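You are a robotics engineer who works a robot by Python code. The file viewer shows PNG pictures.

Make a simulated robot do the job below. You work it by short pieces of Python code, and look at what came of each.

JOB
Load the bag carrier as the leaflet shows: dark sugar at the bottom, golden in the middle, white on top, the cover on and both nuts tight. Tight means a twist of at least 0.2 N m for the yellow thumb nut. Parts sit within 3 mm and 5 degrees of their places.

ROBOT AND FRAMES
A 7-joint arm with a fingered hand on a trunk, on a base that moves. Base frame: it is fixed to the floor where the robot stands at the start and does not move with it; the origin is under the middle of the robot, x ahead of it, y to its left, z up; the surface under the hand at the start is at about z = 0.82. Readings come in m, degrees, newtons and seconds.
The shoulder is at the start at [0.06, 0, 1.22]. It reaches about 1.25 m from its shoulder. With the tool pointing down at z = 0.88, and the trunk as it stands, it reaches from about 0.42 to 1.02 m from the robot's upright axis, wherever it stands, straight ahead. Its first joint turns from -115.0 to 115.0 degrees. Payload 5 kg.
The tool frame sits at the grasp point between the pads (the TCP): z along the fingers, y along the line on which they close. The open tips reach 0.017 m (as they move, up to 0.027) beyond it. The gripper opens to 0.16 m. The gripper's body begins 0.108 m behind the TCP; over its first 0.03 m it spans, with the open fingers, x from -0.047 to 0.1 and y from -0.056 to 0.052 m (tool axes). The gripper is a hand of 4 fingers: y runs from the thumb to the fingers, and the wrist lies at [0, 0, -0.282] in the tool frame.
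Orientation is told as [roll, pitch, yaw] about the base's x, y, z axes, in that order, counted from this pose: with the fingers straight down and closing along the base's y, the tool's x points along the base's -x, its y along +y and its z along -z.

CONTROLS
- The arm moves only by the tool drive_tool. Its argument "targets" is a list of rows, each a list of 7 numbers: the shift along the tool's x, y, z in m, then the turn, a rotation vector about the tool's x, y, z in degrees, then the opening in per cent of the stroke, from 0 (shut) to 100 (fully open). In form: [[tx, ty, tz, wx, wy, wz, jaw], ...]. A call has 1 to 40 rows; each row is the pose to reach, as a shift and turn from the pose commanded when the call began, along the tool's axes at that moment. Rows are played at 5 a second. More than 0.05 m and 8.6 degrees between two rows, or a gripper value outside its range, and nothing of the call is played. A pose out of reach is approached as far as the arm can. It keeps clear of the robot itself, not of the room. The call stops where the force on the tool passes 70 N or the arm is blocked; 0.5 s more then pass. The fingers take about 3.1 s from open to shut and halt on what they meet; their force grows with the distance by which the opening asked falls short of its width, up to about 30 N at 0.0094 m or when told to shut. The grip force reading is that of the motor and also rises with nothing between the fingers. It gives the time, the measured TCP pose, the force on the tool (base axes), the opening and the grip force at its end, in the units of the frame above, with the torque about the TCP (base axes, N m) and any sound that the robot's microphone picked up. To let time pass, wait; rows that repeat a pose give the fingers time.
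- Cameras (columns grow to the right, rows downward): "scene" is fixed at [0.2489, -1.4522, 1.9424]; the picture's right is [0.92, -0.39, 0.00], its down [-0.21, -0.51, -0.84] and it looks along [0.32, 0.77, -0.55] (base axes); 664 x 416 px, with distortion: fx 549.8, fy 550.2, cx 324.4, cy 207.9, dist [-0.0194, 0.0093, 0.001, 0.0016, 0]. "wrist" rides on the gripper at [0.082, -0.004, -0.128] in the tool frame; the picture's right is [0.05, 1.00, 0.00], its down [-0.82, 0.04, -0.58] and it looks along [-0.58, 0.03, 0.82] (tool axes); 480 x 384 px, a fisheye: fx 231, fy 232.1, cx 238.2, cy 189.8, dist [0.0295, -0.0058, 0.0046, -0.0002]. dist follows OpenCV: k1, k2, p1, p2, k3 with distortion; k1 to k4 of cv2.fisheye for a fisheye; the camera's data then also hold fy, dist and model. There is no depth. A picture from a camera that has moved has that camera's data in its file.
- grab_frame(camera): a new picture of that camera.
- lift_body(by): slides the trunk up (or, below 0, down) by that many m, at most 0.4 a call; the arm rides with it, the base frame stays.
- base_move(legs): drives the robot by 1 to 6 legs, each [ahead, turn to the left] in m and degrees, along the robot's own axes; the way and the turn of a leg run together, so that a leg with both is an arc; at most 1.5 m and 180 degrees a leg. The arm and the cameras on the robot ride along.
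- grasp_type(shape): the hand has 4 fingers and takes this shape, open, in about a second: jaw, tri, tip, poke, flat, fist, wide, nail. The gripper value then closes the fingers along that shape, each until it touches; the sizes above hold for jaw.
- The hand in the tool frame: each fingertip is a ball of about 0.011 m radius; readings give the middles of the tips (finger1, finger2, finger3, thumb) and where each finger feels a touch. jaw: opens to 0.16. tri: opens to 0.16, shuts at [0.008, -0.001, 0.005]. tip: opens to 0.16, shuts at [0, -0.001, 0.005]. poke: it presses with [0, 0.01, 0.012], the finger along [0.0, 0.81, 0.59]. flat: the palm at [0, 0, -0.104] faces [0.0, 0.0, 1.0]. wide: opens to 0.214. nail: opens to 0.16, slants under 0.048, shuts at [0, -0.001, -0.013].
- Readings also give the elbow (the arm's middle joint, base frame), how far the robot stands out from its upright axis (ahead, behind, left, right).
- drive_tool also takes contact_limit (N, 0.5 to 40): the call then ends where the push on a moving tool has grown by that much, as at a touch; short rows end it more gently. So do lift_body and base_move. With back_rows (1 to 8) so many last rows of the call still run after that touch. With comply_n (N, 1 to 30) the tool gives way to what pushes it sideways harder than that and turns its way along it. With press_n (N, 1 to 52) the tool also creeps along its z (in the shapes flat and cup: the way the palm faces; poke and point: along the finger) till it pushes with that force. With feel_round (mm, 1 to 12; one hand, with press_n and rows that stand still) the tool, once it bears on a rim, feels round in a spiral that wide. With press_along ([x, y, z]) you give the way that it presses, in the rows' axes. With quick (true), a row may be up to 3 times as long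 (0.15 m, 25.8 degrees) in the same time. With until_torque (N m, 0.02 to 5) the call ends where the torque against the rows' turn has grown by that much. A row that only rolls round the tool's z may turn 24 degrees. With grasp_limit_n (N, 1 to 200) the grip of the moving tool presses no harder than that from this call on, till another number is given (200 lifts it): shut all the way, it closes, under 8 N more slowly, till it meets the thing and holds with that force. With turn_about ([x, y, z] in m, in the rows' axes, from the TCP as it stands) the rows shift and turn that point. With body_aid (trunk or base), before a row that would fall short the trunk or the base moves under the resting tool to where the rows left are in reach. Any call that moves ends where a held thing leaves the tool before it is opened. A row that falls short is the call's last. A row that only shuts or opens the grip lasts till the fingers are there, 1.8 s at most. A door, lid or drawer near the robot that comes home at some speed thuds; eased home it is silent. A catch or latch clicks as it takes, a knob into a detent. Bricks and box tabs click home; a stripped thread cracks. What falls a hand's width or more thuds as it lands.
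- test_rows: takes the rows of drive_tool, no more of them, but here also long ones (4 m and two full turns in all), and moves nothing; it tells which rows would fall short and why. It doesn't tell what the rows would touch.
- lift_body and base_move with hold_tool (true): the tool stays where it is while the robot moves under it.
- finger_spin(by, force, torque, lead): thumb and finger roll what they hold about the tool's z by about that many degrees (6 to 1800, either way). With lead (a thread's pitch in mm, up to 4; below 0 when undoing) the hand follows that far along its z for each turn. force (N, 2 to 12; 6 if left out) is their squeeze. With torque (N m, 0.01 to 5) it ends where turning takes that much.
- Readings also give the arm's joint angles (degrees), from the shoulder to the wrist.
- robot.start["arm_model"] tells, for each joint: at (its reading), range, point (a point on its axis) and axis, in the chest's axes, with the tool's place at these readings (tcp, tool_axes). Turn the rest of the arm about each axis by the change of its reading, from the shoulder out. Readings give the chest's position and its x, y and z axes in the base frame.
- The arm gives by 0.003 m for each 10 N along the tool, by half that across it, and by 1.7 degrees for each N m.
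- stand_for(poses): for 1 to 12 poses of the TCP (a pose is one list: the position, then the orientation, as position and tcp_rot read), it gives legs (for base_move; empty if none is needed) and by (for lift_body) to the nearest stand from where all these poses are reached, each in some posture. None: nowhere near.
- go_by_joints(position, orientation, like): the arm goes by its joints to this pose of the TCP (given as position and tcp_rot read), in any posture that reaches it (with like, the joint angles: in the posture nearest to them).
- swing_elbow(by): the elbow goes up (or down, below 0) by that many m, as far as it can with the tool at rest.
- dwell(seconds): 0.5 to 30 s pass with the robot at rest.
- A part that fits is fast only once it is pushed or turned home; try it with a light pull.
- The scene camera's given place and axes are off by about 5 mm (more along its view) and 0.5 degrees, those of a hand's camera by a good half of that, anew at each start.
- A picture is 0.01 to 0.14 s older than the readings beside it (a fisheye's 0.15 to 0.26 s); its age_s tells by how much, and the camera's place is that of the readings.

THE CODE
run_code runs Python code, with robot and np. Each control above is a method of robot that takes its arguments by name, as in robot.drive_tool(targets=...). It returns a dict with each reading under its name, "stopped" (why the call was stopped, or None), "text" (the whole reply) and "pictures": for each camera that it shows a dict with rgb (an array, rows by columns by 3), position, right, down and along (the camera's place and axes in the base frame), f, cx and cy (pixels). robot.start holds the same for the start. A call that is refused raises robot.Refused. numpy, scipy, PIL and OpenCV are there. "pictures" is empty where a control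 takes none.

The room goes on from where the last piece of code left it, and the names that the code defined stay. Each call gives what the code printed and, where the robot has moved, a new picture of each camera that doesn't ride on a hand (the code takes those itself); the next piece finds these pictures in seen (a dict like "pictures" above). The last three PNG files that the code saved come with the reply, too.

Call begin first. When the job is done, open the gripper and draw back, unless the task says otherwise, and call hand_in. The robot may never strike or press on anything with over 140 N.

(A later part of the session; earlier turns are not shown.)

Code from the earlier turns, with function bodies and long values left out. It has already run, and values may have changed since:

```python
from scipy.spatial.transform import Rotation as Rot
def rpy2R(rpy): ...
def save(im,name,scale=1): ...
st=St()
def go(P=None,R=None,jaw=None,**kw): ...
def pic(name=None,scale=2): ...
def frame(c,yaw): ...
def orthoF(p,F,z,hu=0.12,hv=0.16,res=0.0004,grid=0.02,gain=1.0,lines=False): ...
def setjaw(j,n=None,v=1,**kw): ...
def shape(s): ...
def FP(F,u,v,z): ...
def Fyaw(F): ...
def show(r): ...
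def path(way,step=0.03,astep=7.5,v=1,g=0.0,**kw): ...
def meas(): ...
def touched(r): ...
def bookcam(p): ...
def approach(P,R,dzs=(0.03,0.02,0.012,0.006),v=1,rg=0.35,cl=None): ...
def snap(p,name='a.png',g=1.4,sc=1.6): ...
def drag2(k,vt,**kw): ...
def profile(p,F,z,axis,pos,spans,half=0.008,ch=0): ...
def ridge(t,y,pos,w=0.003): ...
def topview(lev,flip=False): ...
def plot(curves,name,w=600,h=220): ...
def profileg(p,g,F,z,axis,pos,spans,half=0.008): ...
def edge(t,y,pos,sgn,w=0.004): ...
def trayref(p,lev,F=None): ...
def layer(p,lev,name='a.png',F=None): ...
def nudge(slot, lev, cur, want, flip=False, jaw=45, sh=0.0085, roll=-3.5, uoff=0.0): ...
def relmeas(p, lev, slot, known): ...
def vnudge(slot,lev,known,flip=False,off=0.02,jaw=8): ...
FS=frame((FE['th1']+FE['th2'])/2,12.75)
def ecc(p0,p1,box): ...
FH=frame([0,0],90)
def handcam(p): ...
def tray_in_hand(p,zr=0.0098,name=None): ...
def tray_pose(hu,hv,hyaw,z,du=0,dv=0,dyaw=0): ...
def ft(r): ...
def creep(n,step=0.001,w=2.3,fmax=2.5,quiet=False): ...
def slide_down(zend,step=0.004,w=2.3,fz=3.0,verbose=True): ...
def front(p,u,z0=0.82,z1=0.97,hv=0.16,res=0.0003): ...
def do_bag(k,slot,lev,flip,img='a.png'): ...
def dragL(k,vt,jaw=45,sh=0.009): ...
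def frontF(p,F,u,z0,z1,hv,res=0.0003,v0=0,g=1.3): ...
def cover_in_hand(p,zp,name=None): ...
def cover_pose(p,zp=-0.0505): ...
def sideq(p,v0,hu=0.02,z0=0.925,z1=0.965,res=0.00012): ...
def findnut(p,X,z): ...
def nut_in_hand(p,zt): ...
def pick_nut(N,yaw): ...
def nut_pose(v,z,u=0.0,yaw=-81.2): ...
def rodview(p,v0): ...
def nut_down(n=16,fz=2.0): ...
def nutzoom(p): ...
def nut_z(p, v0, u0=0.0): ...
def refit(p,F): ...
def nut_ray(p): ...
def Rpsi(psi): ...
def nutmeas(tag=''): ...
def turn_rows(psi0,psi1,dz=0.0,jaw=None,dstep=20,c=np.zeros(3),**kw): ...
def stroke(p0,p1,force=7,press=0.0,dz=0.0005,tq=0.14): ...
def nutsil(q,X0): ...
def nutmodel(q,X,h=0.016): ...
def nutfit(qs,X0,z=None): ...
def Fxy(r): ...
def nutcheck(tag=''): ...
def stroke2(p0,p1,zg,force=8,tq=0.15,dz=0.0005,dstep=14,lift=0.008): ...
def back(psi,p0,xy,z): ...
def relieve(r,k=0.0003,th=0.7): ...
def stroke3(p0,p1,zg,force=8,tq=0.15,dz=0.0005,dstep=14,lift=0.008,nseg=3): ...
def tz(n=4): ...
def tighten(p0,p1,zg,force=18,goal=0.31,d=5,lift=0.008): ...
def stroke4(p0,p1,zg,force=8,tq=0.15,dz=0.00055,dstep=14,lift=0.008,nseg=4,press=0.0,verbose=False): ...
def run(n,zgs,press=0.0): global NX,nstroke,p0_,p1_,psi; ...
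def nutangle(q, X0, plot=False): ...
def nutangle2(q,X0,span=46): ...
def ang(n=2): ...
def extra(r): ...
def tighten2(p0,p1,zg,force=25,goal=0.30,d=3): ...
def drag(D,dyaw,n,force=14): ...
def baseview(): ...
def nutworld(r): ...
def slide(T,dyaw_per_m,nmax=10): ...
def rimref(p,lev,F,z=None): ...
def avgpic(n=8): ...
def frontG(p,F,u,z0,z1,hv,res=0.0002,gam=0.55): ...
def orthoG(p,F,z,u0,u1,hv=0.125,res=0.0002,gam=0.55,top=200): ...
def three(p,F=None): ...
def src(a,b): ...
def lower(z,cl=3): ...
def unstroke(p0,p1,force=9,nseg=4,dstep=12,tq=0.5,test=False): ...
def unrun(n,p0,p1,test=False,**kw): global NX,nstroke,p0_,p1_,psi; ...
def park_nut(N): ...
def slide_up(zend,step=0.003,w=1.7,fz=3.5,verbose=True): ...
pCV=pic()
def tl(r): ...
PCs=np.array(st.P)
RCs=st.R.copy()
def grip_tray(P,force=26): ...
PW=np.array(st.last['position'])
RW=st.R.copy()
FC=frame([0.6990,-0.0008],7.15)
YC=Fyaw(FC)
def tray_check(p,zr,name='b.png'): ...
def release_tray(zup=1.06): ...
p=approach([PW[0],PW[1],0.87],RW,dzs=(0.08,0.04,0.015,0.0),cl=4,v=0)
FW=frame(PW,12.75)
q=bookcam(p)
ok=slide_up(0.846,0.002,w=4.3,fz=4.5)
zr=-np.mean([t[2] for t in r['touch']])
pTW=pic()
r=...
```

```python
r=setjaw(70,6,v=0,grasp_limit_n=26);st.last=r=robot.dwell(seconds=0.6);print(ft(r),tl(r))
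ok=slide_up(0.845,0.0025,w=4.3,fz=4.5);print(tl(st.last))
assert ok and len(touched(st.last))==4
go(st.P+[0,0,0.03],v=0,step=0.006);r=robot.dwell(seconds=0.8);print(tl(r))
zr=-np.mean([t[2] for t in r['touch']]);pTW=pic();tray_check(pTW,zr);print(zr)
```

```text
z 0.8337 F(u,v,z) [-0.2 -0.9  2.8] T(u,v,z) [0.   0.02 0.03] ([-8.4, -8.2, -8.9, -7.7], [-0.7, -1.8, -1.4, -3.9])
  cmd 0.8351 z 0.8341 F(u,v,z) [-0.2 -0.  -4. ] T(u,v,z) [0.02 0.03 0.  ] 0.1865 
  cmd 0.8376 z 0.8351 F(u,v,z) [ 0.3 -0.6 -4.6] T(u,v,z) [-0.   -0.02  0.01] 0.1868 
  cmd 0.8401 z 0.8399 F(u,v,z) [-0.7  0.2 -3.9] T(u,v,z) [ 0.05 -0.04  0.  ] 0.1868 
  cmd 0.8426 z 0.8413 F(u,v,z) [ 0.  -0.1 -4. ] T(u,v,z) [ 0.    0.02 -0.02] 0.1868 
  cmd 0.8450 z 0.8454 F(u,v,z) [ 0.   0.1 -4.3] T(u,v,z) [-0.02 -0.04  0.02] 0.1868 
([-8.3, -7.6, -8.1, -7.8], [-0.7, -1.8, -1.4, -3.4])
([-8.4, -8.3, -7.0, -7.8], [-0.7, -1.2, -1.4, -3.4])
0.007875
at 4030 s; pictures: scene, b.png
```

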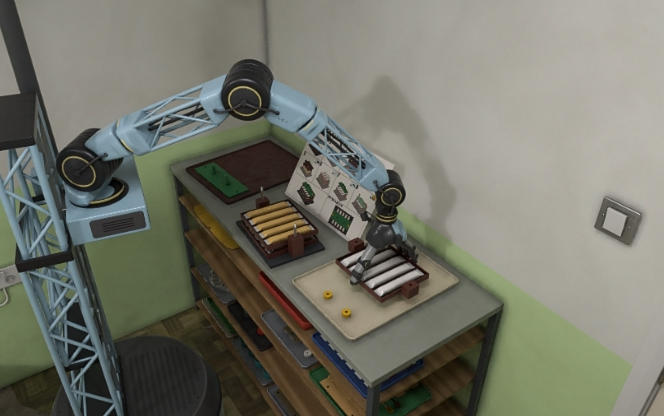

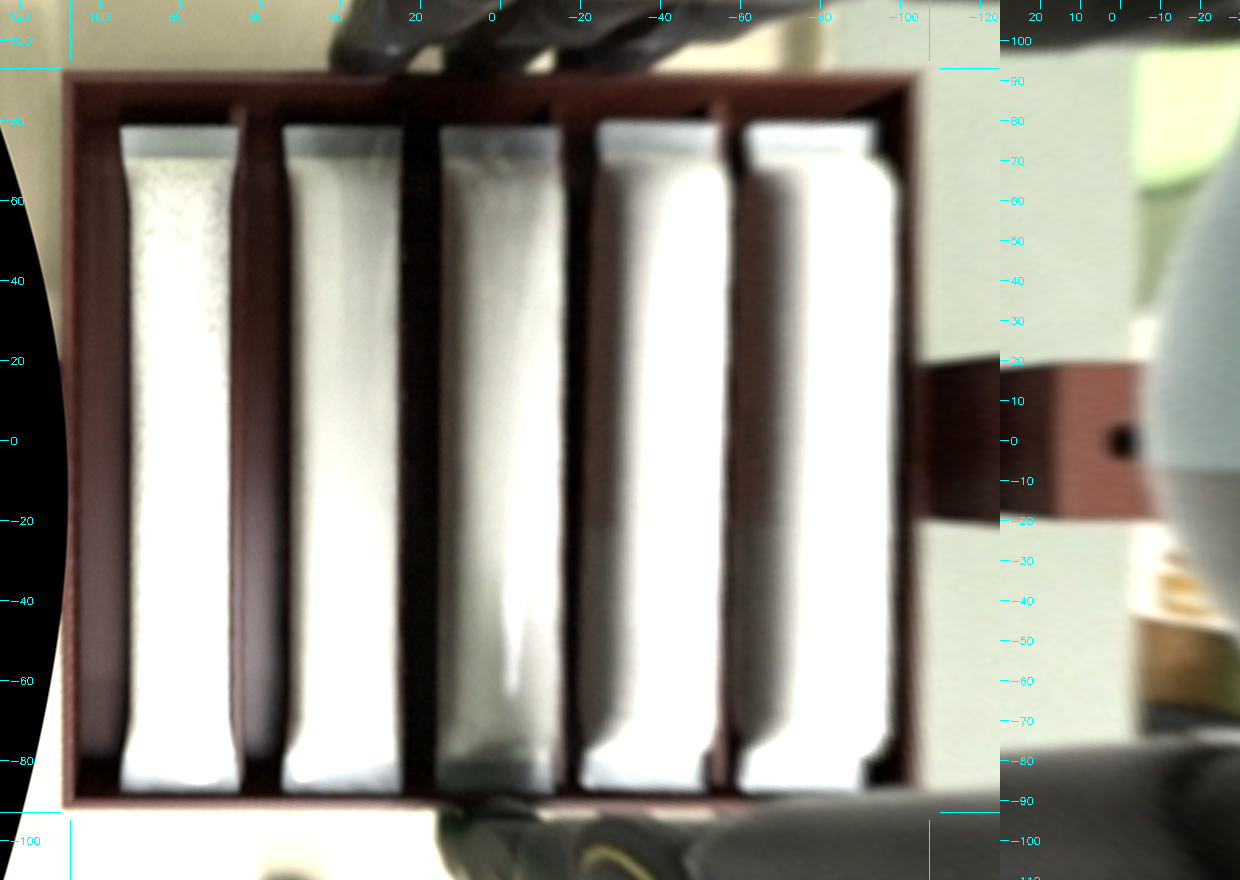

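```python
TH=(0.0,0.0021,-0.1)
P,R=tray_pose(*TH,0.970,dv=0.0005)
r=path([([st.P[0],st.P[1],0.93],None,None),(FP(FS,-0.19,-0.002,0.99),None,None),([0.72,-0.2,0.995],None,None),([P[0],P[1],0.995],R,None)],step=0.02,astep=1.5,v=0);print(r['stopped'],tl(r))
assert not r['stopped']
p=approach(P,R,(0.02,0.014,0.009,0.004,0),v=1,rg=0.25,cl=4)
show(st.last);print(P)
ok=slide_down(0.956,0.0012,w=4.3,fz=2.8)
if ok: ok=slide_down(0.920,0.009,w=4.3)
if ok: ok=slide_down(0.905,0.001,w=4.3,fz=4.6)
show(st.last)
```

```text
None ([-8.1, -8.0, -8.0, -7.1], [-0.7, -1.7, -1.4, -2.3])
  err [-1.8  0.3  1. ] [-0.23 -0.18  0.02]
  err [ 0.2 -0.4 -0.9] [-0.12 -0.15  0.05]
  err [ 0.3 -1.2 -0.6] [-0.18 -0.18  0.04]
  err [-0.6 -0.  -1.5] [-0.17 -0.11  0.03]
  err [-0.5  0.9  0.2] [-0.19 -0.17  0.01]
   [0.6987, -0.0017, 0.9698] w 0.1863 f 26.1 F [0.26, -0.41, -4.12] touch [[0.0297, 0.0923, -0.0069], [0.0005, 0.0924, -0.0085], [-0.0296, 0.0921, -0.0077], [0.0001, -0.0939, -0.0071]] 
[ 0.6992 -0.0024  0.97  ]
  cmd 0.9688 z 0.9690 F(u,v,z) [-0.3 -0.1 -4.3] T(u,v,z) [ 0.02 -0.03  0.03] 
  cmd 0.9676 z 0.9669 F(u,v,z) [-0.3 -0.1 -4.4] T(u,v,z) [-0.01  0.    0.03] 
  cmd 0.9664 z 0.9664 F(u,v,z) [-0.1  0.  -4.6] T(u,v,z) [-0.01  0.    0.03] 
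  cmd 0.9652 z 0.9663 F(u,v,z) [ 0.   0.  -4.4] T(u,v,z) [-0.   -0.02  0.  ] 
  cmd 0.9640 z 0.9657 F(u,v,z) [-0.4  0.3 -4.1] T(u,v,z) [-0.01 -0.02  0.  ] 
  cmd 0.9628 z 0.9626 F(u,v,z) [-0.1 -0.1 -4.3] T(u,v,z) [-0.   -0.02 -0.02] 
  cmd 0.9616 z 0.9621 F(u,v,z) [ 0.1  0.3 -4.3] T(u,v,z) [-0.   -0.03 -0.01] 
  cmd 0.9604 z 0.9624 F(u,v,z) [ 0.3 -0.9 -3.7] T(u,v,z) [0.   0.01 0.  ] 
  cmd 0.9592 z 0.9587 F(u,v,z) [-0.2 -0.9 -4.2] T(u,v,z) [-0.01  0.03  0.  ] 
  cmd 0.9580 z 0.9572 F(u,v,z) [ 0.2  0.2 -4.3] T(u,v,z) [-0.   -0.01  0.  ] 
  cmd 0.9568 z 0.9563 F(u,v,z) [ 0.1  0.3 -4.2] T(u,v,z) [-0.02 -0.02  0.02] 
  cmd 0.9560 z 0.9558 F(u,v,z) [-0.2  0.3 -4. ] T(u,v,z) [-0.04 -0.    0.03] 
  cmd 0.9470 z 0.9474 F(u,v,z) [ 0.1  0.1 -4.5] T(u,v,z) [-0.   -0.01 -0.01] 
  cmd 0.9380 z 0.9379 F(u,v,z) [-0.3  0.  -4.2] T(u,v,z) [ 0.01 -0.03 -0.01] 
  cmd 0.9290 z 0.9303 F(u,v,z) [ 0.1 -0.3 -4.2] T(u,v,z) [-0.01  0.   -0.01] 
  cmd 0.9200 z 0.9205 F(u,v,z) [-0.9 -0.4 -4.1] T(u,v,z) [-0.   -0.02  0.  ] 
  cmd 0.9190 z 0.9204 F(u,v,z) [-0.  -0.1 -4.6] T(u,v,z) [-0.02 -0.04  0.01] 
  cmd 0.9180 z 0.9179 F(u,v,z) [-1.   0.1 -4. ] T(u,v,z) [-0.04 -0.01 -0.02] 
  cmd 0.9170 z 0.9174 F(u,v,z) [-0.   0.  -4.2] T(u,v,z) [0.01 0.01 0.01] 
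  cmd 0.9160 z 0.9162 F(u,v,z) [-0.1  0.2 -4.3] T(u,v,z) [0.01 0.01 0.02] 
  cmd 0.9150 z 0.9162 F(u,v,z) [ 0.  -0.5 -4.2] T(u,v,z) [-0.   -0.02  0.  ] 
  cmd 0.9140 z 0.9132 F(u,v,z) [-0.2 -0.  -4.1] T(u,v,z) [-0.03  0.   -0.02] 
  cmd 0.9130 z 0.9127 F(u,v,z) [ 0.  -0.2 -4.2] T(u,v,z) [-0.01 -0.01  0.02] 
  cmd 0.9120 z 0.9133 F(u,v,z) [ 0.2 -0.1 -3. ] T(u,v,z) [0.01 0.02 0.02] 
  cmd 0.9110 z 0.9130 F(u,v,z) [-0.4 -0.5  1. ] T(u,v,z) [ 0.01  0.12 -0.01] 
   [0.6995, -0.0036, 0.913] w 0.1863 f 26.0 F [-0.32, -0.52, 0.96] touch [[0.0299, 0.0921, -0.0076], [-0.0003, 0.092, -0.0067], [-0.0296, 0.0916, -0.0067], [0.0002, -0.0934, -0.007]]
at 4073 s; pictures: scene
```

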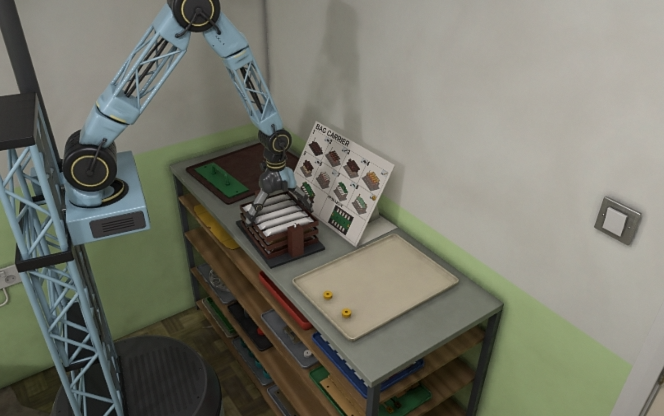

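```python
release_tray(1.08)
pb=topview(2);o=layer(pb,2,None);known=o.copy()
p=vnudge(0,2,known,flip=False,off=0.0)
pb=topview(2);o=layer(pb,2,None);known=o.copy()
p=vnudge(-1,2,known,flip=False,off=0.015)
pb=topview(2);o=layer(pb,2,None);known=o.copy()
p=vnudge(-2,2,known,flip=False,off=0.04)
pb=topview(2);o=layer(pb,2,'a.png')
```

```text
[0.6996, -0.0035, 0.913] w 0.2076 f 0.0 F [-0.04, -0.23, -0.12] touch None 
None
 dividers dv [-1.3 -0.5  0.8  1.4] lugs u [-0.6 -0.4]
  slot   83: du -4.2 dv -4.4 ang 0.2 len 170.5 q 51
  slot   41: du -3.8 dv -4.3 ang 0.0 len 170.3 q 61
  slot    0: du -4.0 dv -2.1 ang -0.5 len 170.7 q 67
  slot  -41: du -3.0 dv 0.2 ang -1.3 len 171.3 q 81
  slot  -83: du -3.3 dv 1.8 ang -0.6 len 170.5 q 75
   [0.694, -0.0037, 0.9366] w 0.0145 f 0.0 F [0.26, -0.23, 1.68] touch [[0.0304, 0.01, 0.0139], [0.0001, 0.0096, 0.0125], [-0.0297, 0.0104, 0.0141], [-0.001, -0.0123, 0.013]] 
   now [-3.7 -1.  -0.2] q 71 (4, 2) [0, 1, 2, 3] 1.68
   now [-1.5  0.3 -0.2] q 82 (4, 2) [2, 3] 0.68
   now [ 0.1 -0.9 -0.8] q 78 (4, 2) [0, 1, 2, 3] 2.02
   now [ 0.1 -0.9 -0.8] q 81 (4, 2) [0, 1, 2, 3] 3.32
   now [-0.1 -0.7 -0.5] q 76 (4, 2) [0, 2, 3] 5.81
   left at [-0.3 -0.1 -0.2]
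 dividers dv [-2.1 -1.4  0.3  0.6] lugs u [-0.2  0.1]
  slot   83: du -4.1 dv -4.7 ang 0.1 len 170.0 q 44
  slot   41: du -3.9 dv -4.5 ang -0.1 len 169.8 q 55
  slot    0: du -0.7 dv -0.4 ang -0.3 len 171.2 q 68
  slot  -41: du -3.2 dv 0.3 ang -1.3 len 171.0 q 68
  slot  -83: du -3.4 dv 1.9 ang -0.7 len 170.3 q 64
   [0.686, -0.0422, 0.9355] w 0.0129 f 0.0 F [0.1, 0.01, 1.63] touch [[0.0297, 0.0098, 0.0147], [0.0003, 0.0094, 0.0144], [-0.0292, 0.0108, 0.0146], [0.0005, -0.0116, 0.0126]] 
   now [-3.2  0.1 -1.2] q 85 (3, 2) [0, 1, 2, 3] 1.63
   now [-1.3  0.2 -0.9] q 80 (3, 2) [0, 1, 3] 1.99
   now [-0.4 -0.2 -0.7] q 80 (3, 2) [0, 1, 3] 1.15
   left at [-0.6 -0.1 -0.5]
 dividers dv [-2.4 -1.9 -0.   0.2] lugs u [0.2 0.9]
  slot   83: du -3.8 dv -4.7 ang 0.2 len 170.2 q 48
  slot   41: du -3.8 dv -4.5 ang -0.2 len 170.3 q 56
  slot    0: du -0.6 dv -0.4 ang -0.3 len 171.5 q 69
  slot  -41: du -0.4 dv -0.3 ang -0.8 len 171.8 q 72
  slot  -83: du -3.3 dv 1.9 ang -0.6 len 170.5 q 67
   [0.6644, -0.087, 0.9367] w 0.0138 f 0.0 F [0.04, 0.83, 1.81] touch [None, [-0.0006, 0.0099, 0.0141], [-0.0294, 0.0113, 0.014], [-0.0052, -0.0195, 0.0148]] 
   now [-2.9  1.6 -0.8] q 71 (2, 0) [1, 2, 3] 1.81
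   now [-1.9  0.9 -0.6] q 70 (2, 1) [1, 3] 2.53
   now [-0.7  0.7 -0.3] q 74 (2, 1) [1, 3] 3.88
   now [-0.7  0.8 -0.3] q 69 (2, 1) [3] 2.96
   now [-0.1  0.4 -0.2] q 68 (2, 1) [3] 6.12
   left at [ 0.6 -0.8  0.2]
 dividers dv [ 3.   3.  -1.1 -1. ] lugs u [-0.2  0.6]
  slot   83: du -3.9 dv -7.5 ang 0.2 len 170.8 q 50
  slot   41: du -3.7 dv -7.4 ang -0.1 len 170.8 q 58
  slot    0: du -0.6 dv -3.6 ang -0.2 len 172.2 q 72
  slot  -41: du -0.3 dv -3.5 ang -0.7 len 172.2 q 77
  slot  -83: du -0.3 dv -3.2 ang 0.0 len 172.2 q 83
at 4186 s; pictures: scene, a.png
```

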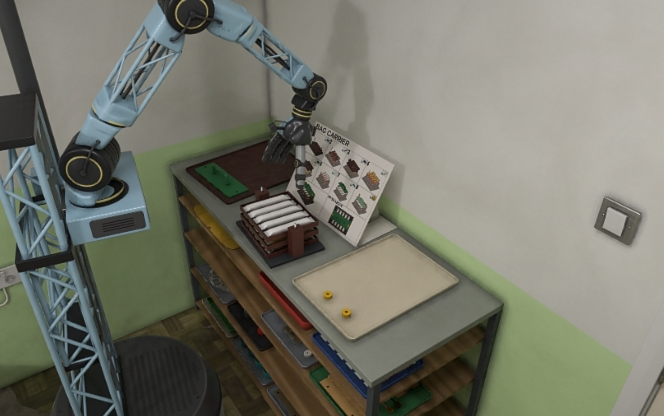

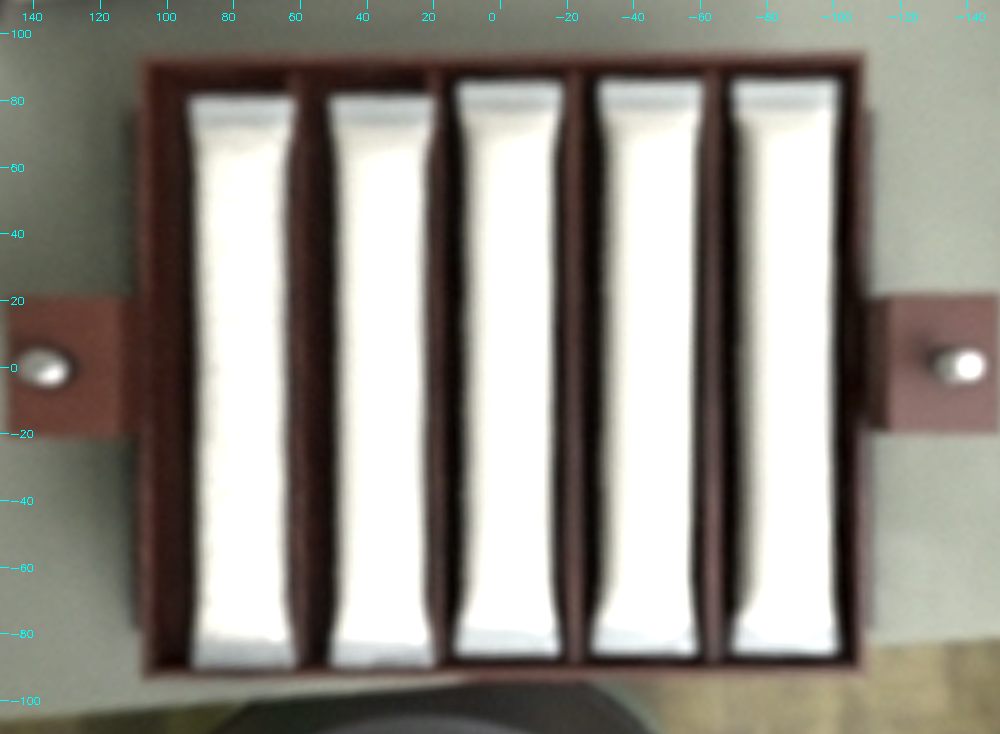

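```python
known=o.copy();known[:,1]+=2.9
p=vnudge(1,2,known,flip=True,off=0.02)
pa=topview(2,True);o1=layer(pa,2,None)
known=o1.copy();known[:,1]-=np.mean(o1[2:,1])+0.5;print(known.round(1))
p=vnudge(2,2,known,flip=True,off=0.04)
pa=topview(2,True);o1=layer(pa,2,'a.png')
```

```text
[0.7099, 0.038, 0.9361] w 0.0116 f 0.1 F [-0.38, 0.09, 2.62] touch [None, [-0.0001, 0.0108, 0.0131], [-0.0299, 0.0114, 0.0142], [0.0003, -0.0119, 0.0129]] 
   now [-4.2 -2.5  0.3] q 59 (2, 3) [1, 2, 3] 2.62
   now [-0.6 -0.5 -0.2] q 61 (2, 3) [0, 2, 3] 1.38
   now [-0.3 -0.5 -0.5] q 60 (2, 3) [0, 2, 3] 2.85
   left at [-1.6  0.4 -0.2]
 dividers dv [ 3.  -1.8 -1.2 -1.1] lugs u [-1.2 -0.8]
  slot   83: du -0.7 dv -6.3 ang -0.1 len 163.8 q 32
  slot   41: du -0.2 dv -1.7 ang -0.3 len 171.8 q 74
  slot    0: du -0.7 dv -2.5 ang -0.3 len 171.8 q 79
  slot  -41: du -0.5 dv -2.2 ang -0.7 len 171.8 q 79
  slot  -83: du -0.4 dv -1.8 ang -0.1 len 171.8 q 86
[[-0.7 -4.7 -0.1]
 [-0.2 -0.  -0.3]
 [-0.7 -0.8 -0.3]
 [-0.5 -0.5 -0.7]
 [-0.4 -0.2 -0.1]]
   [0.7301, 0.083, 0.936] w 0.0122 f 0.1 F [-0.71, 0.26, 3.49] touch [None, [-0.0001, 0.0107, 0.0142], [-0.0301, 0.011, 0.014], [-0.0008, -0.012, 0.0132]] 
   now [-3.8 -2.8  0.8] q 32 (1, 2) [1, 2, 3] 3.49
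   now [-2.  -0.7  0. ] q 34 (1, 2) [1, 2, 3] 2.5
   now [-1.6 -0.5 -0.2] q 31 (1, 2) [1, 2, 3] 3.73
   now [-0.8 -0.2 -0.4] q 31 (1, 1) [3] 3.33
   now [-0.4 -0.5 -0.5] q 29 (1, 1) [1, 3] 3.93
   left at [-0.1  0.1 -0.4]
 dividers dv [-0.5 -0.1  0.3  0.8] lugs u [0.5 0.3]
  slot   83: du -0.1 dv -0.4 ang -0.8 len 172.2 q 62
  slot   41: du -0.6 dv -0.4 ang -0.5 len 172.2 q 67
  slot    0: du -0.9 dv -1.1 ang -0.5 len 172.3 q 70
  slot  -41: du -0.6 dv -0.9 ang -0.8 len 172.0 q 73
  slot  -83: du -0.5 dv -0.6 ang -0.2 len 171.8 q 81
at 4258 s; pictures: scene, a.png
```

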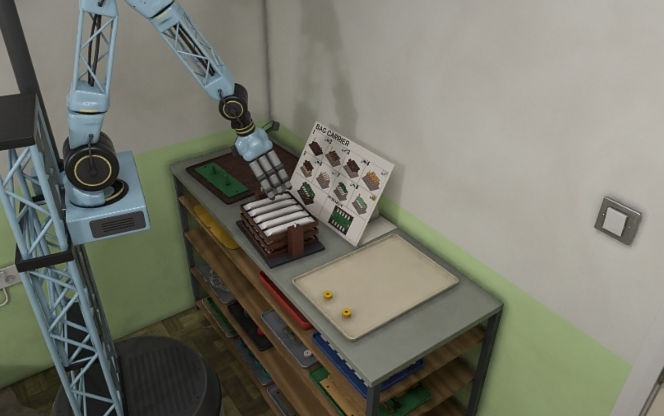

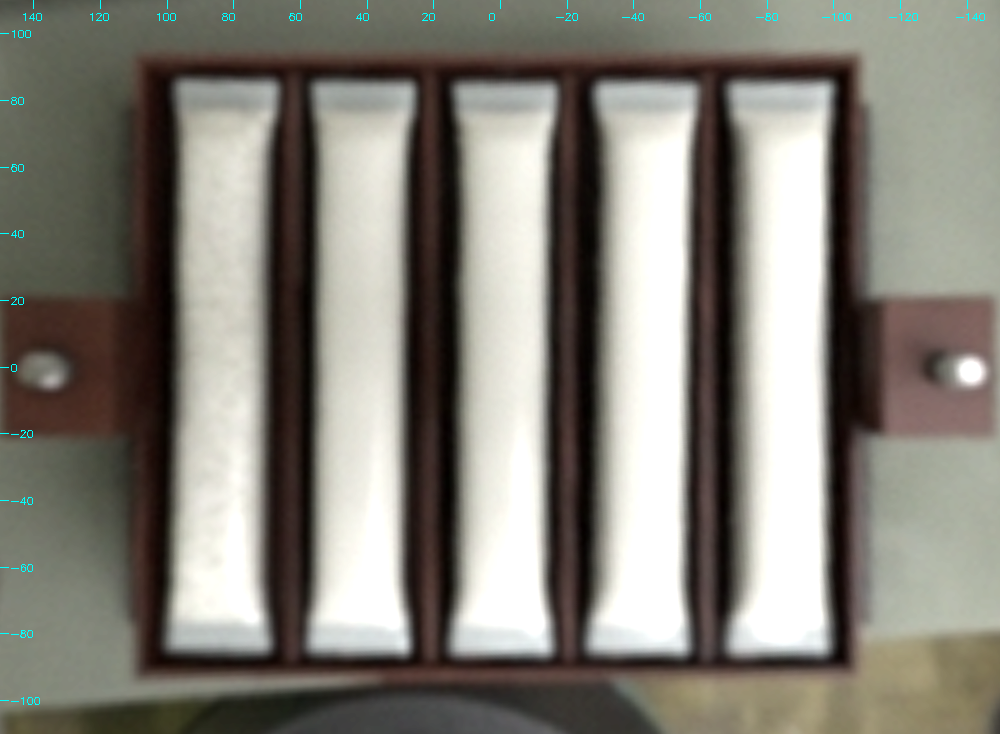

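```python
go(FP(FC,-0.04,0,1.08),rpy2R([0,0,YC-180]),v=0);setjaw(25,v=0)
go(FP(FC,-0.06,0.15,1.08),rpy2R([0,0,-120]),v=0)
go([PCs[0],PCs[1],1.0],RCs,v=0)
Pg=np.array([0.6062,0.4405,0.8778])
p=approach(Pg+[0,0,0.012],RCs,dzs=(0.06,0.03,0.01,0.0),cl=3,v=0)
r=go(Pg,v=0,step=0.003,contact_limit=3);Pm,Rm,p,r=meas();print(Pm)
if abs(Pm[2]-0.8778)>0.0007: go(st.P-[0,0,Pm[2]-0.8778],v=0);Pm,Rm,p,r=meas();print(Pm)
print(np.round(cover_pose(p,-0.0495),4));cover_in_hand(p,-0.0495,'b.png')
for j in (12,7,4,0):
    r=setjaw(j,3,v=0,grasp_limit_n=6);s=r['stopped'];r=robot.dwell(seconds=0.5)
    if s or np.linalg.norm(r['mean force'])>6: print(s,ft(r));break
show(r);print(tl(r))
```

```text
[0.6062 0.441  0.8762]
[0.6065 0.4408 0.8785]
[ 0.0012 -0.0042 -0.2292]
 far hole [   0.7 -122.9  -49.5] edges {(1, (0.07, 0.1)): 46.7, (1, (-0.125, -0.105)): 46.1, (-1, (0.07, 0.1)): -43.6, (-1, (-0.125, -0.105)): -44.6}
   [0.6065, 0.4404, 0.8784] w 0.0132 f 5.9 F [0.23, -0.03, -0.15] touch [[0.0293, 0.0073, 0.0041], [-0.0009, 0.0069, 0.0048], [-0.0304, 0.0066, 0.005], [0.0, -0.0076, 0.004]] 
([4.1, 4.8, 5.0, 4.0], [5.9, 5.5, 5.3, 2.9])
at 4286 s; pictures: scene, b.png
```

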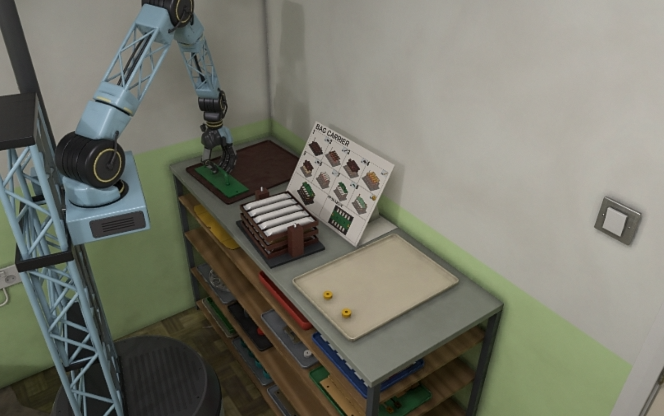

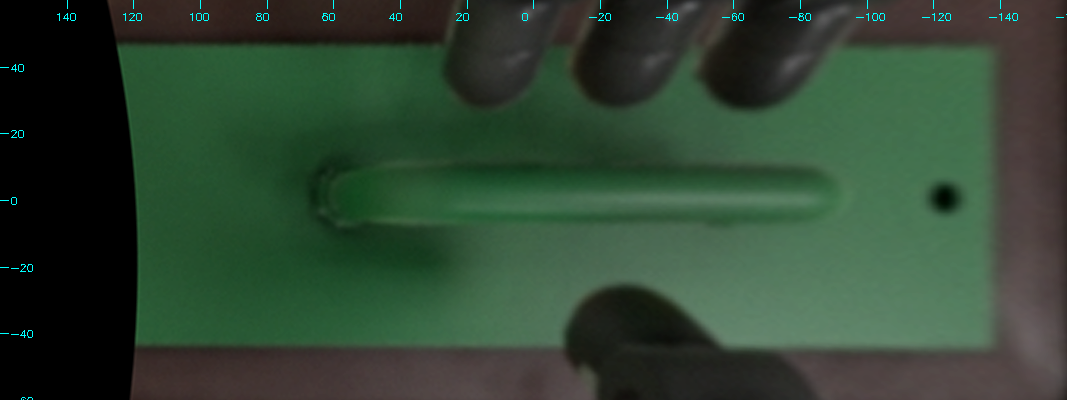

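```python
def cover_est(p,zp=-0.05):
    q=handcam(p);f=p['rgb'].astype(float);g=f[:,:,1]-f[:,:,0]
    E=np.array([[edge(*profileg(q,g,FH,zp,'u',su*0.045,[sp],0.01),su*0.045,-su,0.006) for su in (1,-1)] for sp in ((0.07,0.10),(-0.125,-0.105))])
    c=E.mean(1);w=E[:,0]-E[:,1];sl=(c[0]-c[1])/0.2
    ve=edge(*profileg(q,g,FH,zp,'v',-0.139,[(-0.04,-0.015),(0.015,0.04)],0.012),-0.139,1,0.008)
    return np.array([c[0]-sl*0.085,ve+0.139,-np.degrees(sl)]),w
r=setjaw(0,3,v=0,grasp_limit_n=11);r=robot.dwell(seconds=0.5);st.last=r
pCs0=pic()
ok=slide_up(0.886,0.002,w=1.7);assert ok
r=go(st.P+[0,0,0.02],v=0,step=0.004);r=robot.dwell(seconds=1);print(tl(r),r['grip_width'])
p=pic()
for nm,x in (('on rods',pCV),('on floor',pCs0),('lifted',p)):
    e,w=cover_est(x);print(nm,(e*[1e3,1e3,1]).round(2),(w*1e3).round(1))
cover_in_hand(p,-0.05,'b.png')
```

```text
cmd 0.8814 z 0.8817 F(u,v,z) [ 0.4  0.1 -1.8] T(u,v,z) [-0.02 -0.03 -0.02] 0.0132 
  cmd 0.8834 z 0.8826 F(u,v,z) [-0.  -0.5 -1.2] T(u,v,z) [-0.   -0.02 -0.04] 0.0132 
  cmd 0.8854 z 0.8840 F(u,v,z) [ 0.2 -0.1 -1.4] T(u,v,z) [-0.01  0.02  0.01] 0.0132 
  cmd 0.8860 z 0.8866 F(u,v,z) [-0.   0.2 -1.8] T(u,v,z) [-0.03  0.02  0.  ] 0.0132 
([5.0, 4.4, 5.4, 3.4], [5.6, 6.4, 5.3, 2.9]) 0.0132
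on rods [ 0.04 -0.2   0.03] [90.4 88.8]
on floor [ 1.02 -0.8  -0.46] [91.  90.8]
lifted [ 1.02 -0.6  -0.46] [90.8 90.6]
 far hole [   0.5 -124.6  -50. ] edges {(1, (0.07, 0.1)): 47.1, (1, (-0.125, -0.105)): 45.4, (-1, (0.07, 0.1)): -43.7, (-1, (-0.125, -0.105)): -45.2}
at 4295 s; pictures: scene, b.png
```

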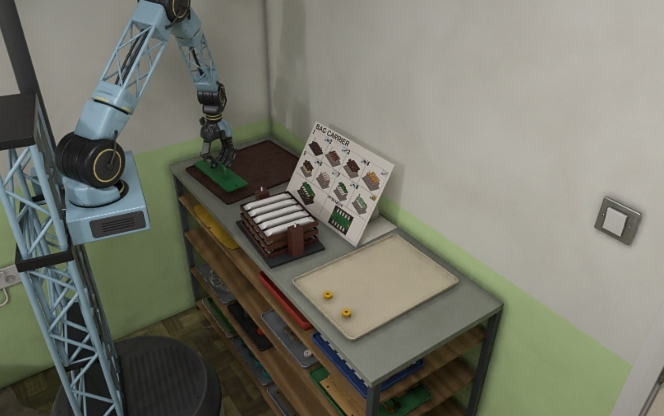

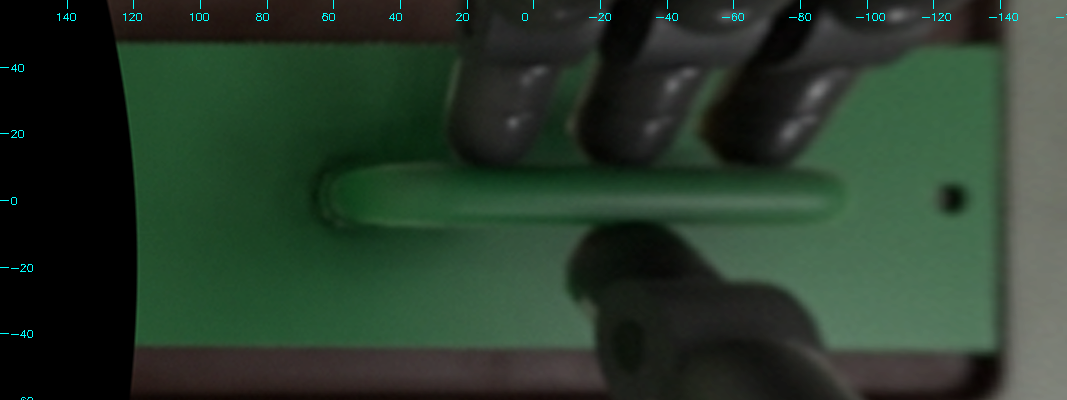

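```python
CH=(0.001,0.0,-0.46)
P,R=tray_pose(*CH,1.012)
r=path([([st.P[0],st.P[1],1.035],None,None),([0.66,0.2,1.035],None,None),([P[0],P[1],1.035],R,None)],step=0.012,astep=1,v=0);print(r['stopped'],tl(r))
assert not r['stopped']
Pm,Rm,p,r=meas();e,w=cover_est(p);print((e*[1e3,1e3,1]).round(2),(w*1e3).round(1))
p=approach(P,R,(0.018,0.012,0.007,0.003,0),v=1,rg=0.25,cl=4)
e,w=cover_est(p);print((e*[1e3,1e3,1]).round(2),(w*1e3).round(1))
ok=slide_down(1.0,0.001,w=1.7,fz=2.0)
p=pic();snap(p,'a.png',g=1.2)
```

```text
Traceback (most recent call last):
  File "code188", line 3, in <module>
    r=path([([st.P[0],st.P[1],1.035],None,None),([0.66,0.2,1.035],None,None),([P[0],P[1],1.035],R,None)],step=0.012,astep=1,v=0);print(r['stopped'],tl(r))
  File "code24", line 7, in path
    r=robot.drive_tool(targets=rows,**kw)
Refused: the rows must be a list of 1 to 40 entries
at 4295 s; pictures: none, as the robot has not moved
```

```python
for w_ in [([st.P[0],st.P[1],1.035],None,None),([0.66,0.2,1.035],None,None),([P[0],P[1],1.035],R,None)]:
    r=path([w_],step=0.012,astep=1,v=0);print(r['stopped'],tl(r));assert not r['stopped']
Pm,Rm,p,r=meas();e,w=cover_est(p);print((e*[1e3,1e3,1]).round(2),(w*1e3).round(1))
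p=approach(P,R,(0.018,0.012,0.007,0.003,0),v=1,rg=0.25,cl=4)
e,w=cover_est(p);print((e*[1e3,1e3,1]).round(2),(w*1e3).round(1))
ok=slide_down(1.0,0.001,w=1.7,fz=2.0)
p=pic();snap(p,'a.png',g=1.2)
```

```text
None ([5.0, 4.6, 5.8, 4.0], [5.6, 6.4, 5.3, 2.9])
None ([4.7, 4.9, 5.5, 4.5], [5.6, 6.4, 5.3, 2.9])
None ([4.9, 4.8, 4.8, 5.0], [5.6, 6.4, 5.3, 2.9])
[-0.15  1.8  -0.  ] [90.3 89.1]
  err [-0.8 -1.3  0.1] [-0.    0.02  0.28]
  err [0.1 0.9 0.4] [ 0.04 -0.02  0.27]
  err [1.3 0.4 0.6] [ 0.04  0.02 -0.24]
  err [ 1.1 -0.9  0.5] [ 0.    0.03 -0.19]
  err [ 0.2 -0.9  0.1] [ 0.01 -0.01 -0.18]
[ 1.97  0.9  -0.29] [89.8 89. ]
  cmd 1.0110 z 1.0110 F(u,v,z) [-0.1  0.  -1.5] T(u,v,z) [-0.03 -0.01  0.02] 
  cmd 1.0100 z 1.0110 F(u,v,z) [ 0.   0.  -1.6] T(u,v,z) [ 0.03  0.03 -0.04] 
  cmd 1.0090 z 1.0104 F(u,v,z) [-0.1  0.1 -1.7] T(u,v,z) [ 0.01  0.02 -0.02] 
  cmd 1.0080 z 1.0079 F(u,v,z) [-0.1 -0.1 -1.8] T(u,v,z) [ 0.01  0.01 -0.01] 
  cmd 1.0070 z 1.0068 F(u,v,z) [0.1 0.1 0.2] T(u,v,z) [0.   0.02 0.  ] 
  cmd 1.0060 z 1.0056 F(u,v,z) [ 0.2  0.5 -1.4] T(u,v,z) [-0.03 -0.03  0.  ] 
  cmd 1.0050 z 1.0045 F(u,v,z) [ 0.2 -0.1 -1.6] T(u,v,z) [-0.   -0.03 -0.02] 
  cmd 1.0040 z 1.0034 F(u,v,z) [ 0.2 -0.5 -1.6] T(u,v,z) [-0.   -0.02  0.03] 
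  cmd 1.0030 z 1.0029 F(u,v,z) [ 0.1 -0.5 -1.9] T(u,v,z) [-0.01  0.01  0.02] 
  cmd 1.0020 z 1.0007 F(u,v,z) [ 0.2 -1.3 -0.9] T(u,v,z) [-0.06  0.02  0.  ] 
  cmd 1.0010 z 0.9999 F(u,v,z) [-0.6 -0.9 -1.5] T(u,v,z) [-0.01 -0.01 -0.03] 
  cmd 1.0000 z 0.9992 F(u,v,z) [-0.3 -0.5 -1.7] T(u,v,z) [ 0.01 -0.02  0.02] 
  cmd 1.0000 z 0.9992 F(u,v,z) [-0.  -0.5 -1.1] T(u,v,z) [-0.02  0.04 -0.01]
at 4327 s; pictures: scene, a.png
```

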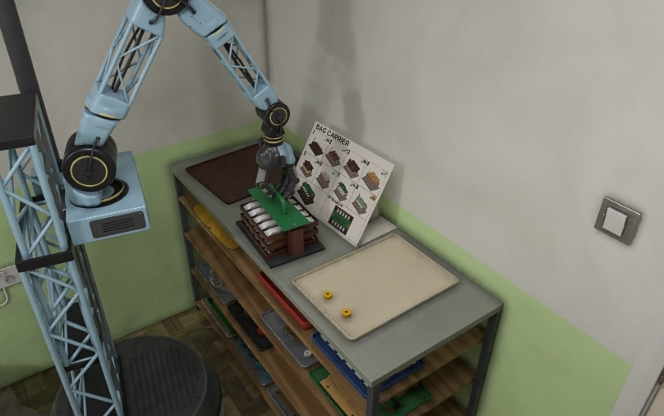

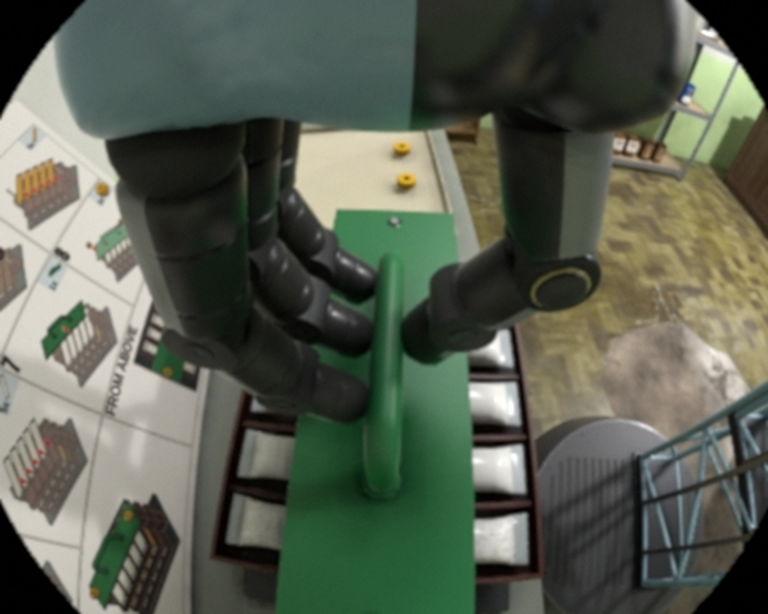

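```python
ok=slide_down(0.992,0.002,w=1.7,fz=2.6)
if ok: ok=slide_down(0.984,0.0008,w=1.7,fz=2.4)
show(st.last)
if st.last['position'][2]<0.992:
    go(st.P+[0,0,0.0005],v=0);r=setjaw(24,7,v=0);show(r)
    go([st.P[0],st.P[1],1.07],step=0.012,v=0)
    go(FP(FC,-0.01,0,1.09),Rpsi(0),v=0);setjaw(100,12,v=0)
    go(FP(FC,0.035,0,1.075),rpy2R([0,18,YC]),100,v=0);Pm,Rm,pT3,r=meas()
    F_=refit(pT3,FC)
    save(orthoF(pT3,F_,0.916,0.11,0.16,gain=1.4,res=0.0003),'a.png')
```

```text
cmd 0.9980 z 0.9972 F(u,v,z) [-0.3 -0.3 -1.8] T(u,v,z) [-0.04  0.   -0.02] 
  cmd 0.9960 z 0.9961 F(u,v,z) [-0.1 -1.   0.9] T(u,v,z) [-0.03  0.    0.  ] 
   [0.6982, -0.0011, 0.9961] w 0.0124 f 11.1 F [0.02, -1.03, 0.92] touch [[0.0296, 0.0064, 0.0045], [-0.0006, 0.0073, 0.0051], [-0.0298, 0.0077, 0.0052], [0.0004, -0.0072, 0.0036]]
at 4330 s; pictures: scene
```

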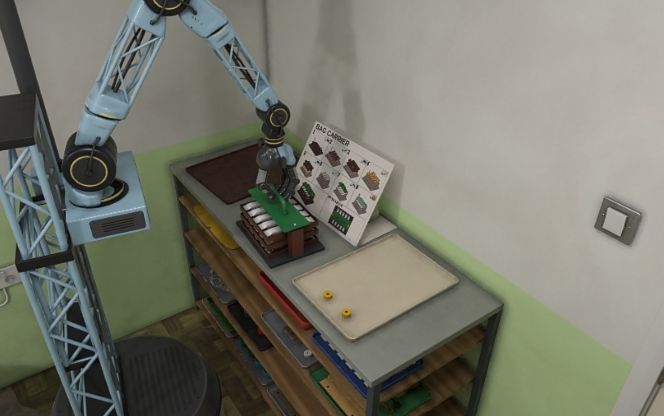

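```python
p=pic();e,w=cover_est(p);print((e*[1e3,1e3,1]).round(2),(w*1e3).round(1));snap(p,'a.png',g=1.2)
ss=np.mean([robot.grab_frame(camera='scene')['pictures']['scene']['rgb'].astype(float) for i in range(4)],0)
save(np.clip(ss[160:270,220:340]*1.3,0,255).astype(np.uint8),'s.png',8)
```

```text
[ 0.87  1.4  -0.09] [90.4 88.8]
at 4330 s; pictures: a.png, s.png
```

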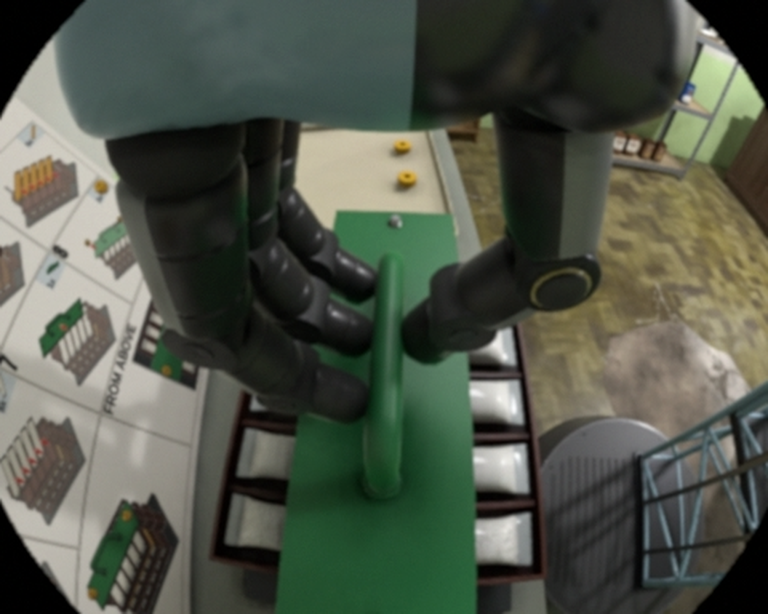

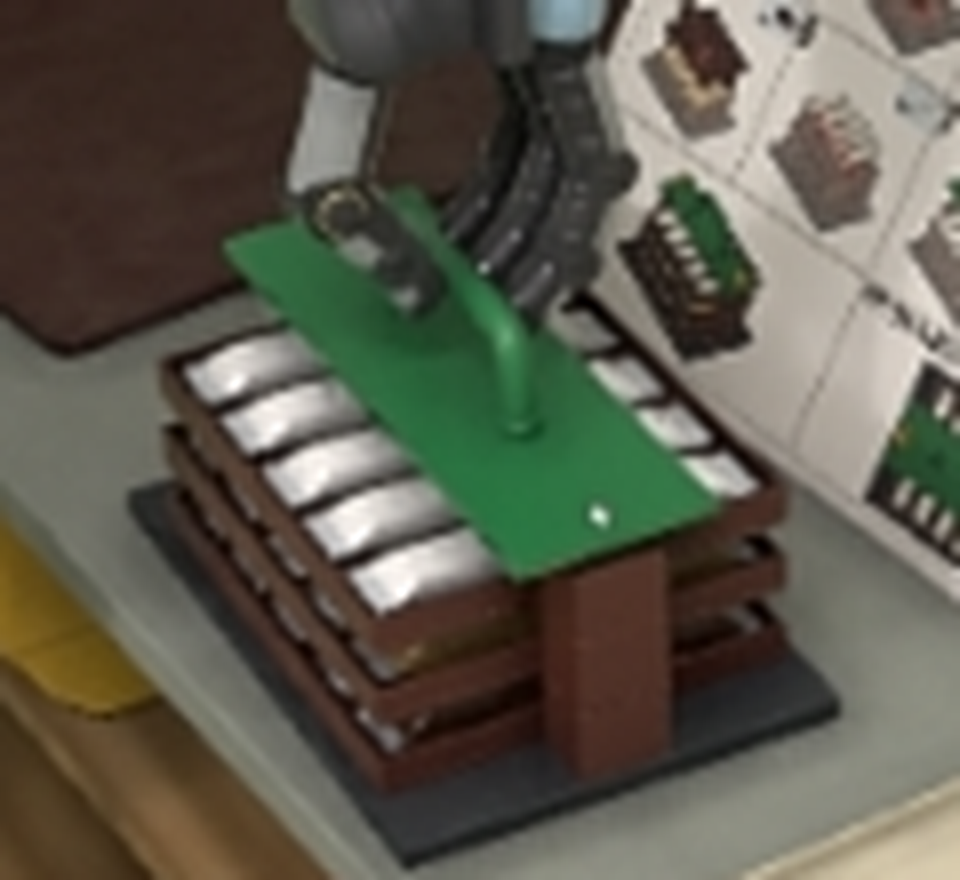

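```python
go(st.P-FC[2]*0.0007+[0,0,0.0004],v=0);st.last=robot.dwell(seconds=0.7);print(ft(st.last))
ok=slide_down(0.984,0.0008,w=1.7,fz=2.8)
show(st.last)
```

```text
z 0.9961 F(u,v,z) [-0.2 -0.7  1.5] T(u,v,z) [-0.01  0.    0.01]
  cmd 0.9956 z 0.9961 F(u,v,z) [0.8 1.3 3.1] T(u,v,z) [ 0.05 -0.01  0.01] 
   [0.698, -0.0013, 0.9961] w 0.0119 f 11.2 F [0.66, 1.36, 3.13] touch [[0.0298, 0.0069, 0.0047], [-0.0002, 0.0077, 0.0045], [-0.0305, 0.0079, 0.005], [-0.0001, -0.0059, 0.0044]]
at 4332 s; pictures: scene
```

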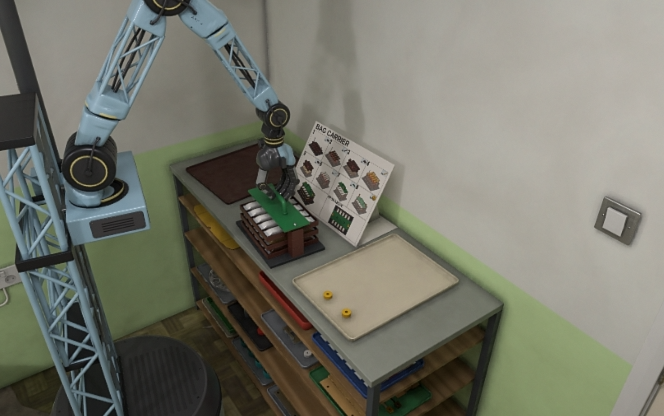

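```python
go(st.P+FC[2]*0.0003+[0,0,0.001],v=0);r=robot.dwell(seconds=0.7);print(ft(r),r['position'])
Pc0=st.P.copy();Rc0=st.R.copy()
for du,dv,dy in ((0.6,0,0),(1.2,0,0),(0.6,0,0),(-0.6,0,0),(-1.2,0,0),(0,0,0),(0,0,0.3),(0,0,0.6),(0,0,-0.3),(0,0,-0.6),(0,0,0)):
    go(Pc0+(FC[1]*du+FC[2]*dv)*1e-3,Rot.from_euler('z',dy,degrees=True).as_matrix()@Rc0,v=0);r=robot.dwell(seconds=0.7);st.last=r
    print(du,dv,dy,ft(r),r['position'],r['tcp_rot'])
    if r['mean force'][2]<-1.3 and r['position'][2]<0.9958 or np.linalg.norm(r['mean force'])>6: break
```

```text
z 0.9963 F(u,v,z) [ 0.1 -0.1  0.6] T(u,v,z) [-0.02 -0.03  0.03] [0.6981, -0.0012, 0.9963]
0.6 0 0 z 0.9963 F(u,v,z) [ 0.4 -0.2  0.4] T(u,v,z) [-0.05 -0.    0.01] [0.6981, -0.0012, 0.9963] [0.0, 0.0, -82.6]
1.2 0 0 z 0.9957 F(u,v,z) [-0.3 -0.2 -1.9] T(u,v,z) [0.   0.01 0.  ] [0.699, -0.001, 0.9957] [0.0, 0.0, -82.6]
at 4335 s; pictures: scene
```

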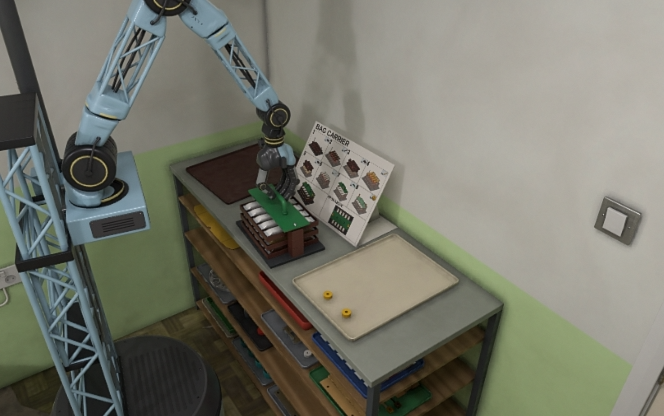

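```python
ok=slide_down(0.984,0.0008,w=1.7,fz=2.8)
show(st.last)
if st.last['position'][2]<0.992:
    go(st.P+[0,0,0.0005],v=0);r=setjaw(24,7,v=0);show(r)
    go([st.P[0],st.P[1],1.07],step=0.012,v=0)
    go(FP(FC,-0.01,0,1.09),Rpsi(0),v=0);setjaw(100,12,v=0)
    go(FP(FC,0.035,0,1.075),rpy2R([0,18,YC]),100,v=0);Pm,Rm,pT3,r=meas()
    F_=refit(pT3,FC)
    save(orthoF(pT3,F_,0.916,0.11,0.16,gain=1.4,res=0.0003),'a.png')
```

```text
cmd 0.9958 z 0.9951 F(u,v,z) [ 0.2 -0.  -1.9] T(u,v,z) [0.   0.02 0.01] 
  cmd 0.9950 z 0.9953 F(u,v,z) [ 0.3 -0.4 -1.6] T(u,v,z) [-0.01  0.    0.  ] 
  cmd 0.9942 z 0.9927 F(u,v,z) [-0.3  0.1 -1.6] T(u,v,z) [ 0.01 -0.02  0.03] 
  cmd 0.9934 z 0.9921 F(u,v,z) [-0.3 -0.4 -1.7] T(u,v,z) [0.   0.01 0.04] 
  cmd 0.9926 z 0.9909 F(u,v,z) [-0.1  0.3 -1.4] T(u,v,z) [0.01 0.02 0.04] 
  cmd 0.9918 z 0.9906 F(u,v,z) [-0.2 -0.1 -1.7] T(u,v,z) [0.01 0.01 0.02] 
  cmd 0.9910 z 0.9904 F(u,v,z) [-0.1  0.1 -1.4] T(u,v,z) [ 0.02 -0.    0.  ] 
  cmd 0.9902 z 0.9910 F(u,v,z) [-0.1 -0.1 -0.4] T(u,v,z) [ 0.03 -0.   -0.01] 
  cmd 0.9894 z 0.9910 F(u,v,z) [ 0.1 -0.4 -0.2] T(u,v,z) [ 0.    0.03 -0.02] 
  cmd 0.9886 z 0.9907 F(u,v,z) [-0.4 -0.2  3. ] T(u,v,z) [0.04 0.   0.03] 
   [0.6989, -0.002, 0.9907] w 0.012 f 10.9 F [-0.39, -0.25, 3.01] touch [[0.0297, 0.0069, 0.004], [-0.0004, 0.0066, 0.0052], [-0.03, 0.0067, 0.0051], [0.0001, -0.0073, 0.0046]] 
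   [0.6993, -0.0018, 0.991] w 0.0388 f 0.0 F [0.02, -0.25, 0.24] touch None 
carrier [ 0.6989 -0.0006  0.    ] 7.162190591385763 cover length 0.27740000000000004
at 4360 s; pictures: scene, a.png
```

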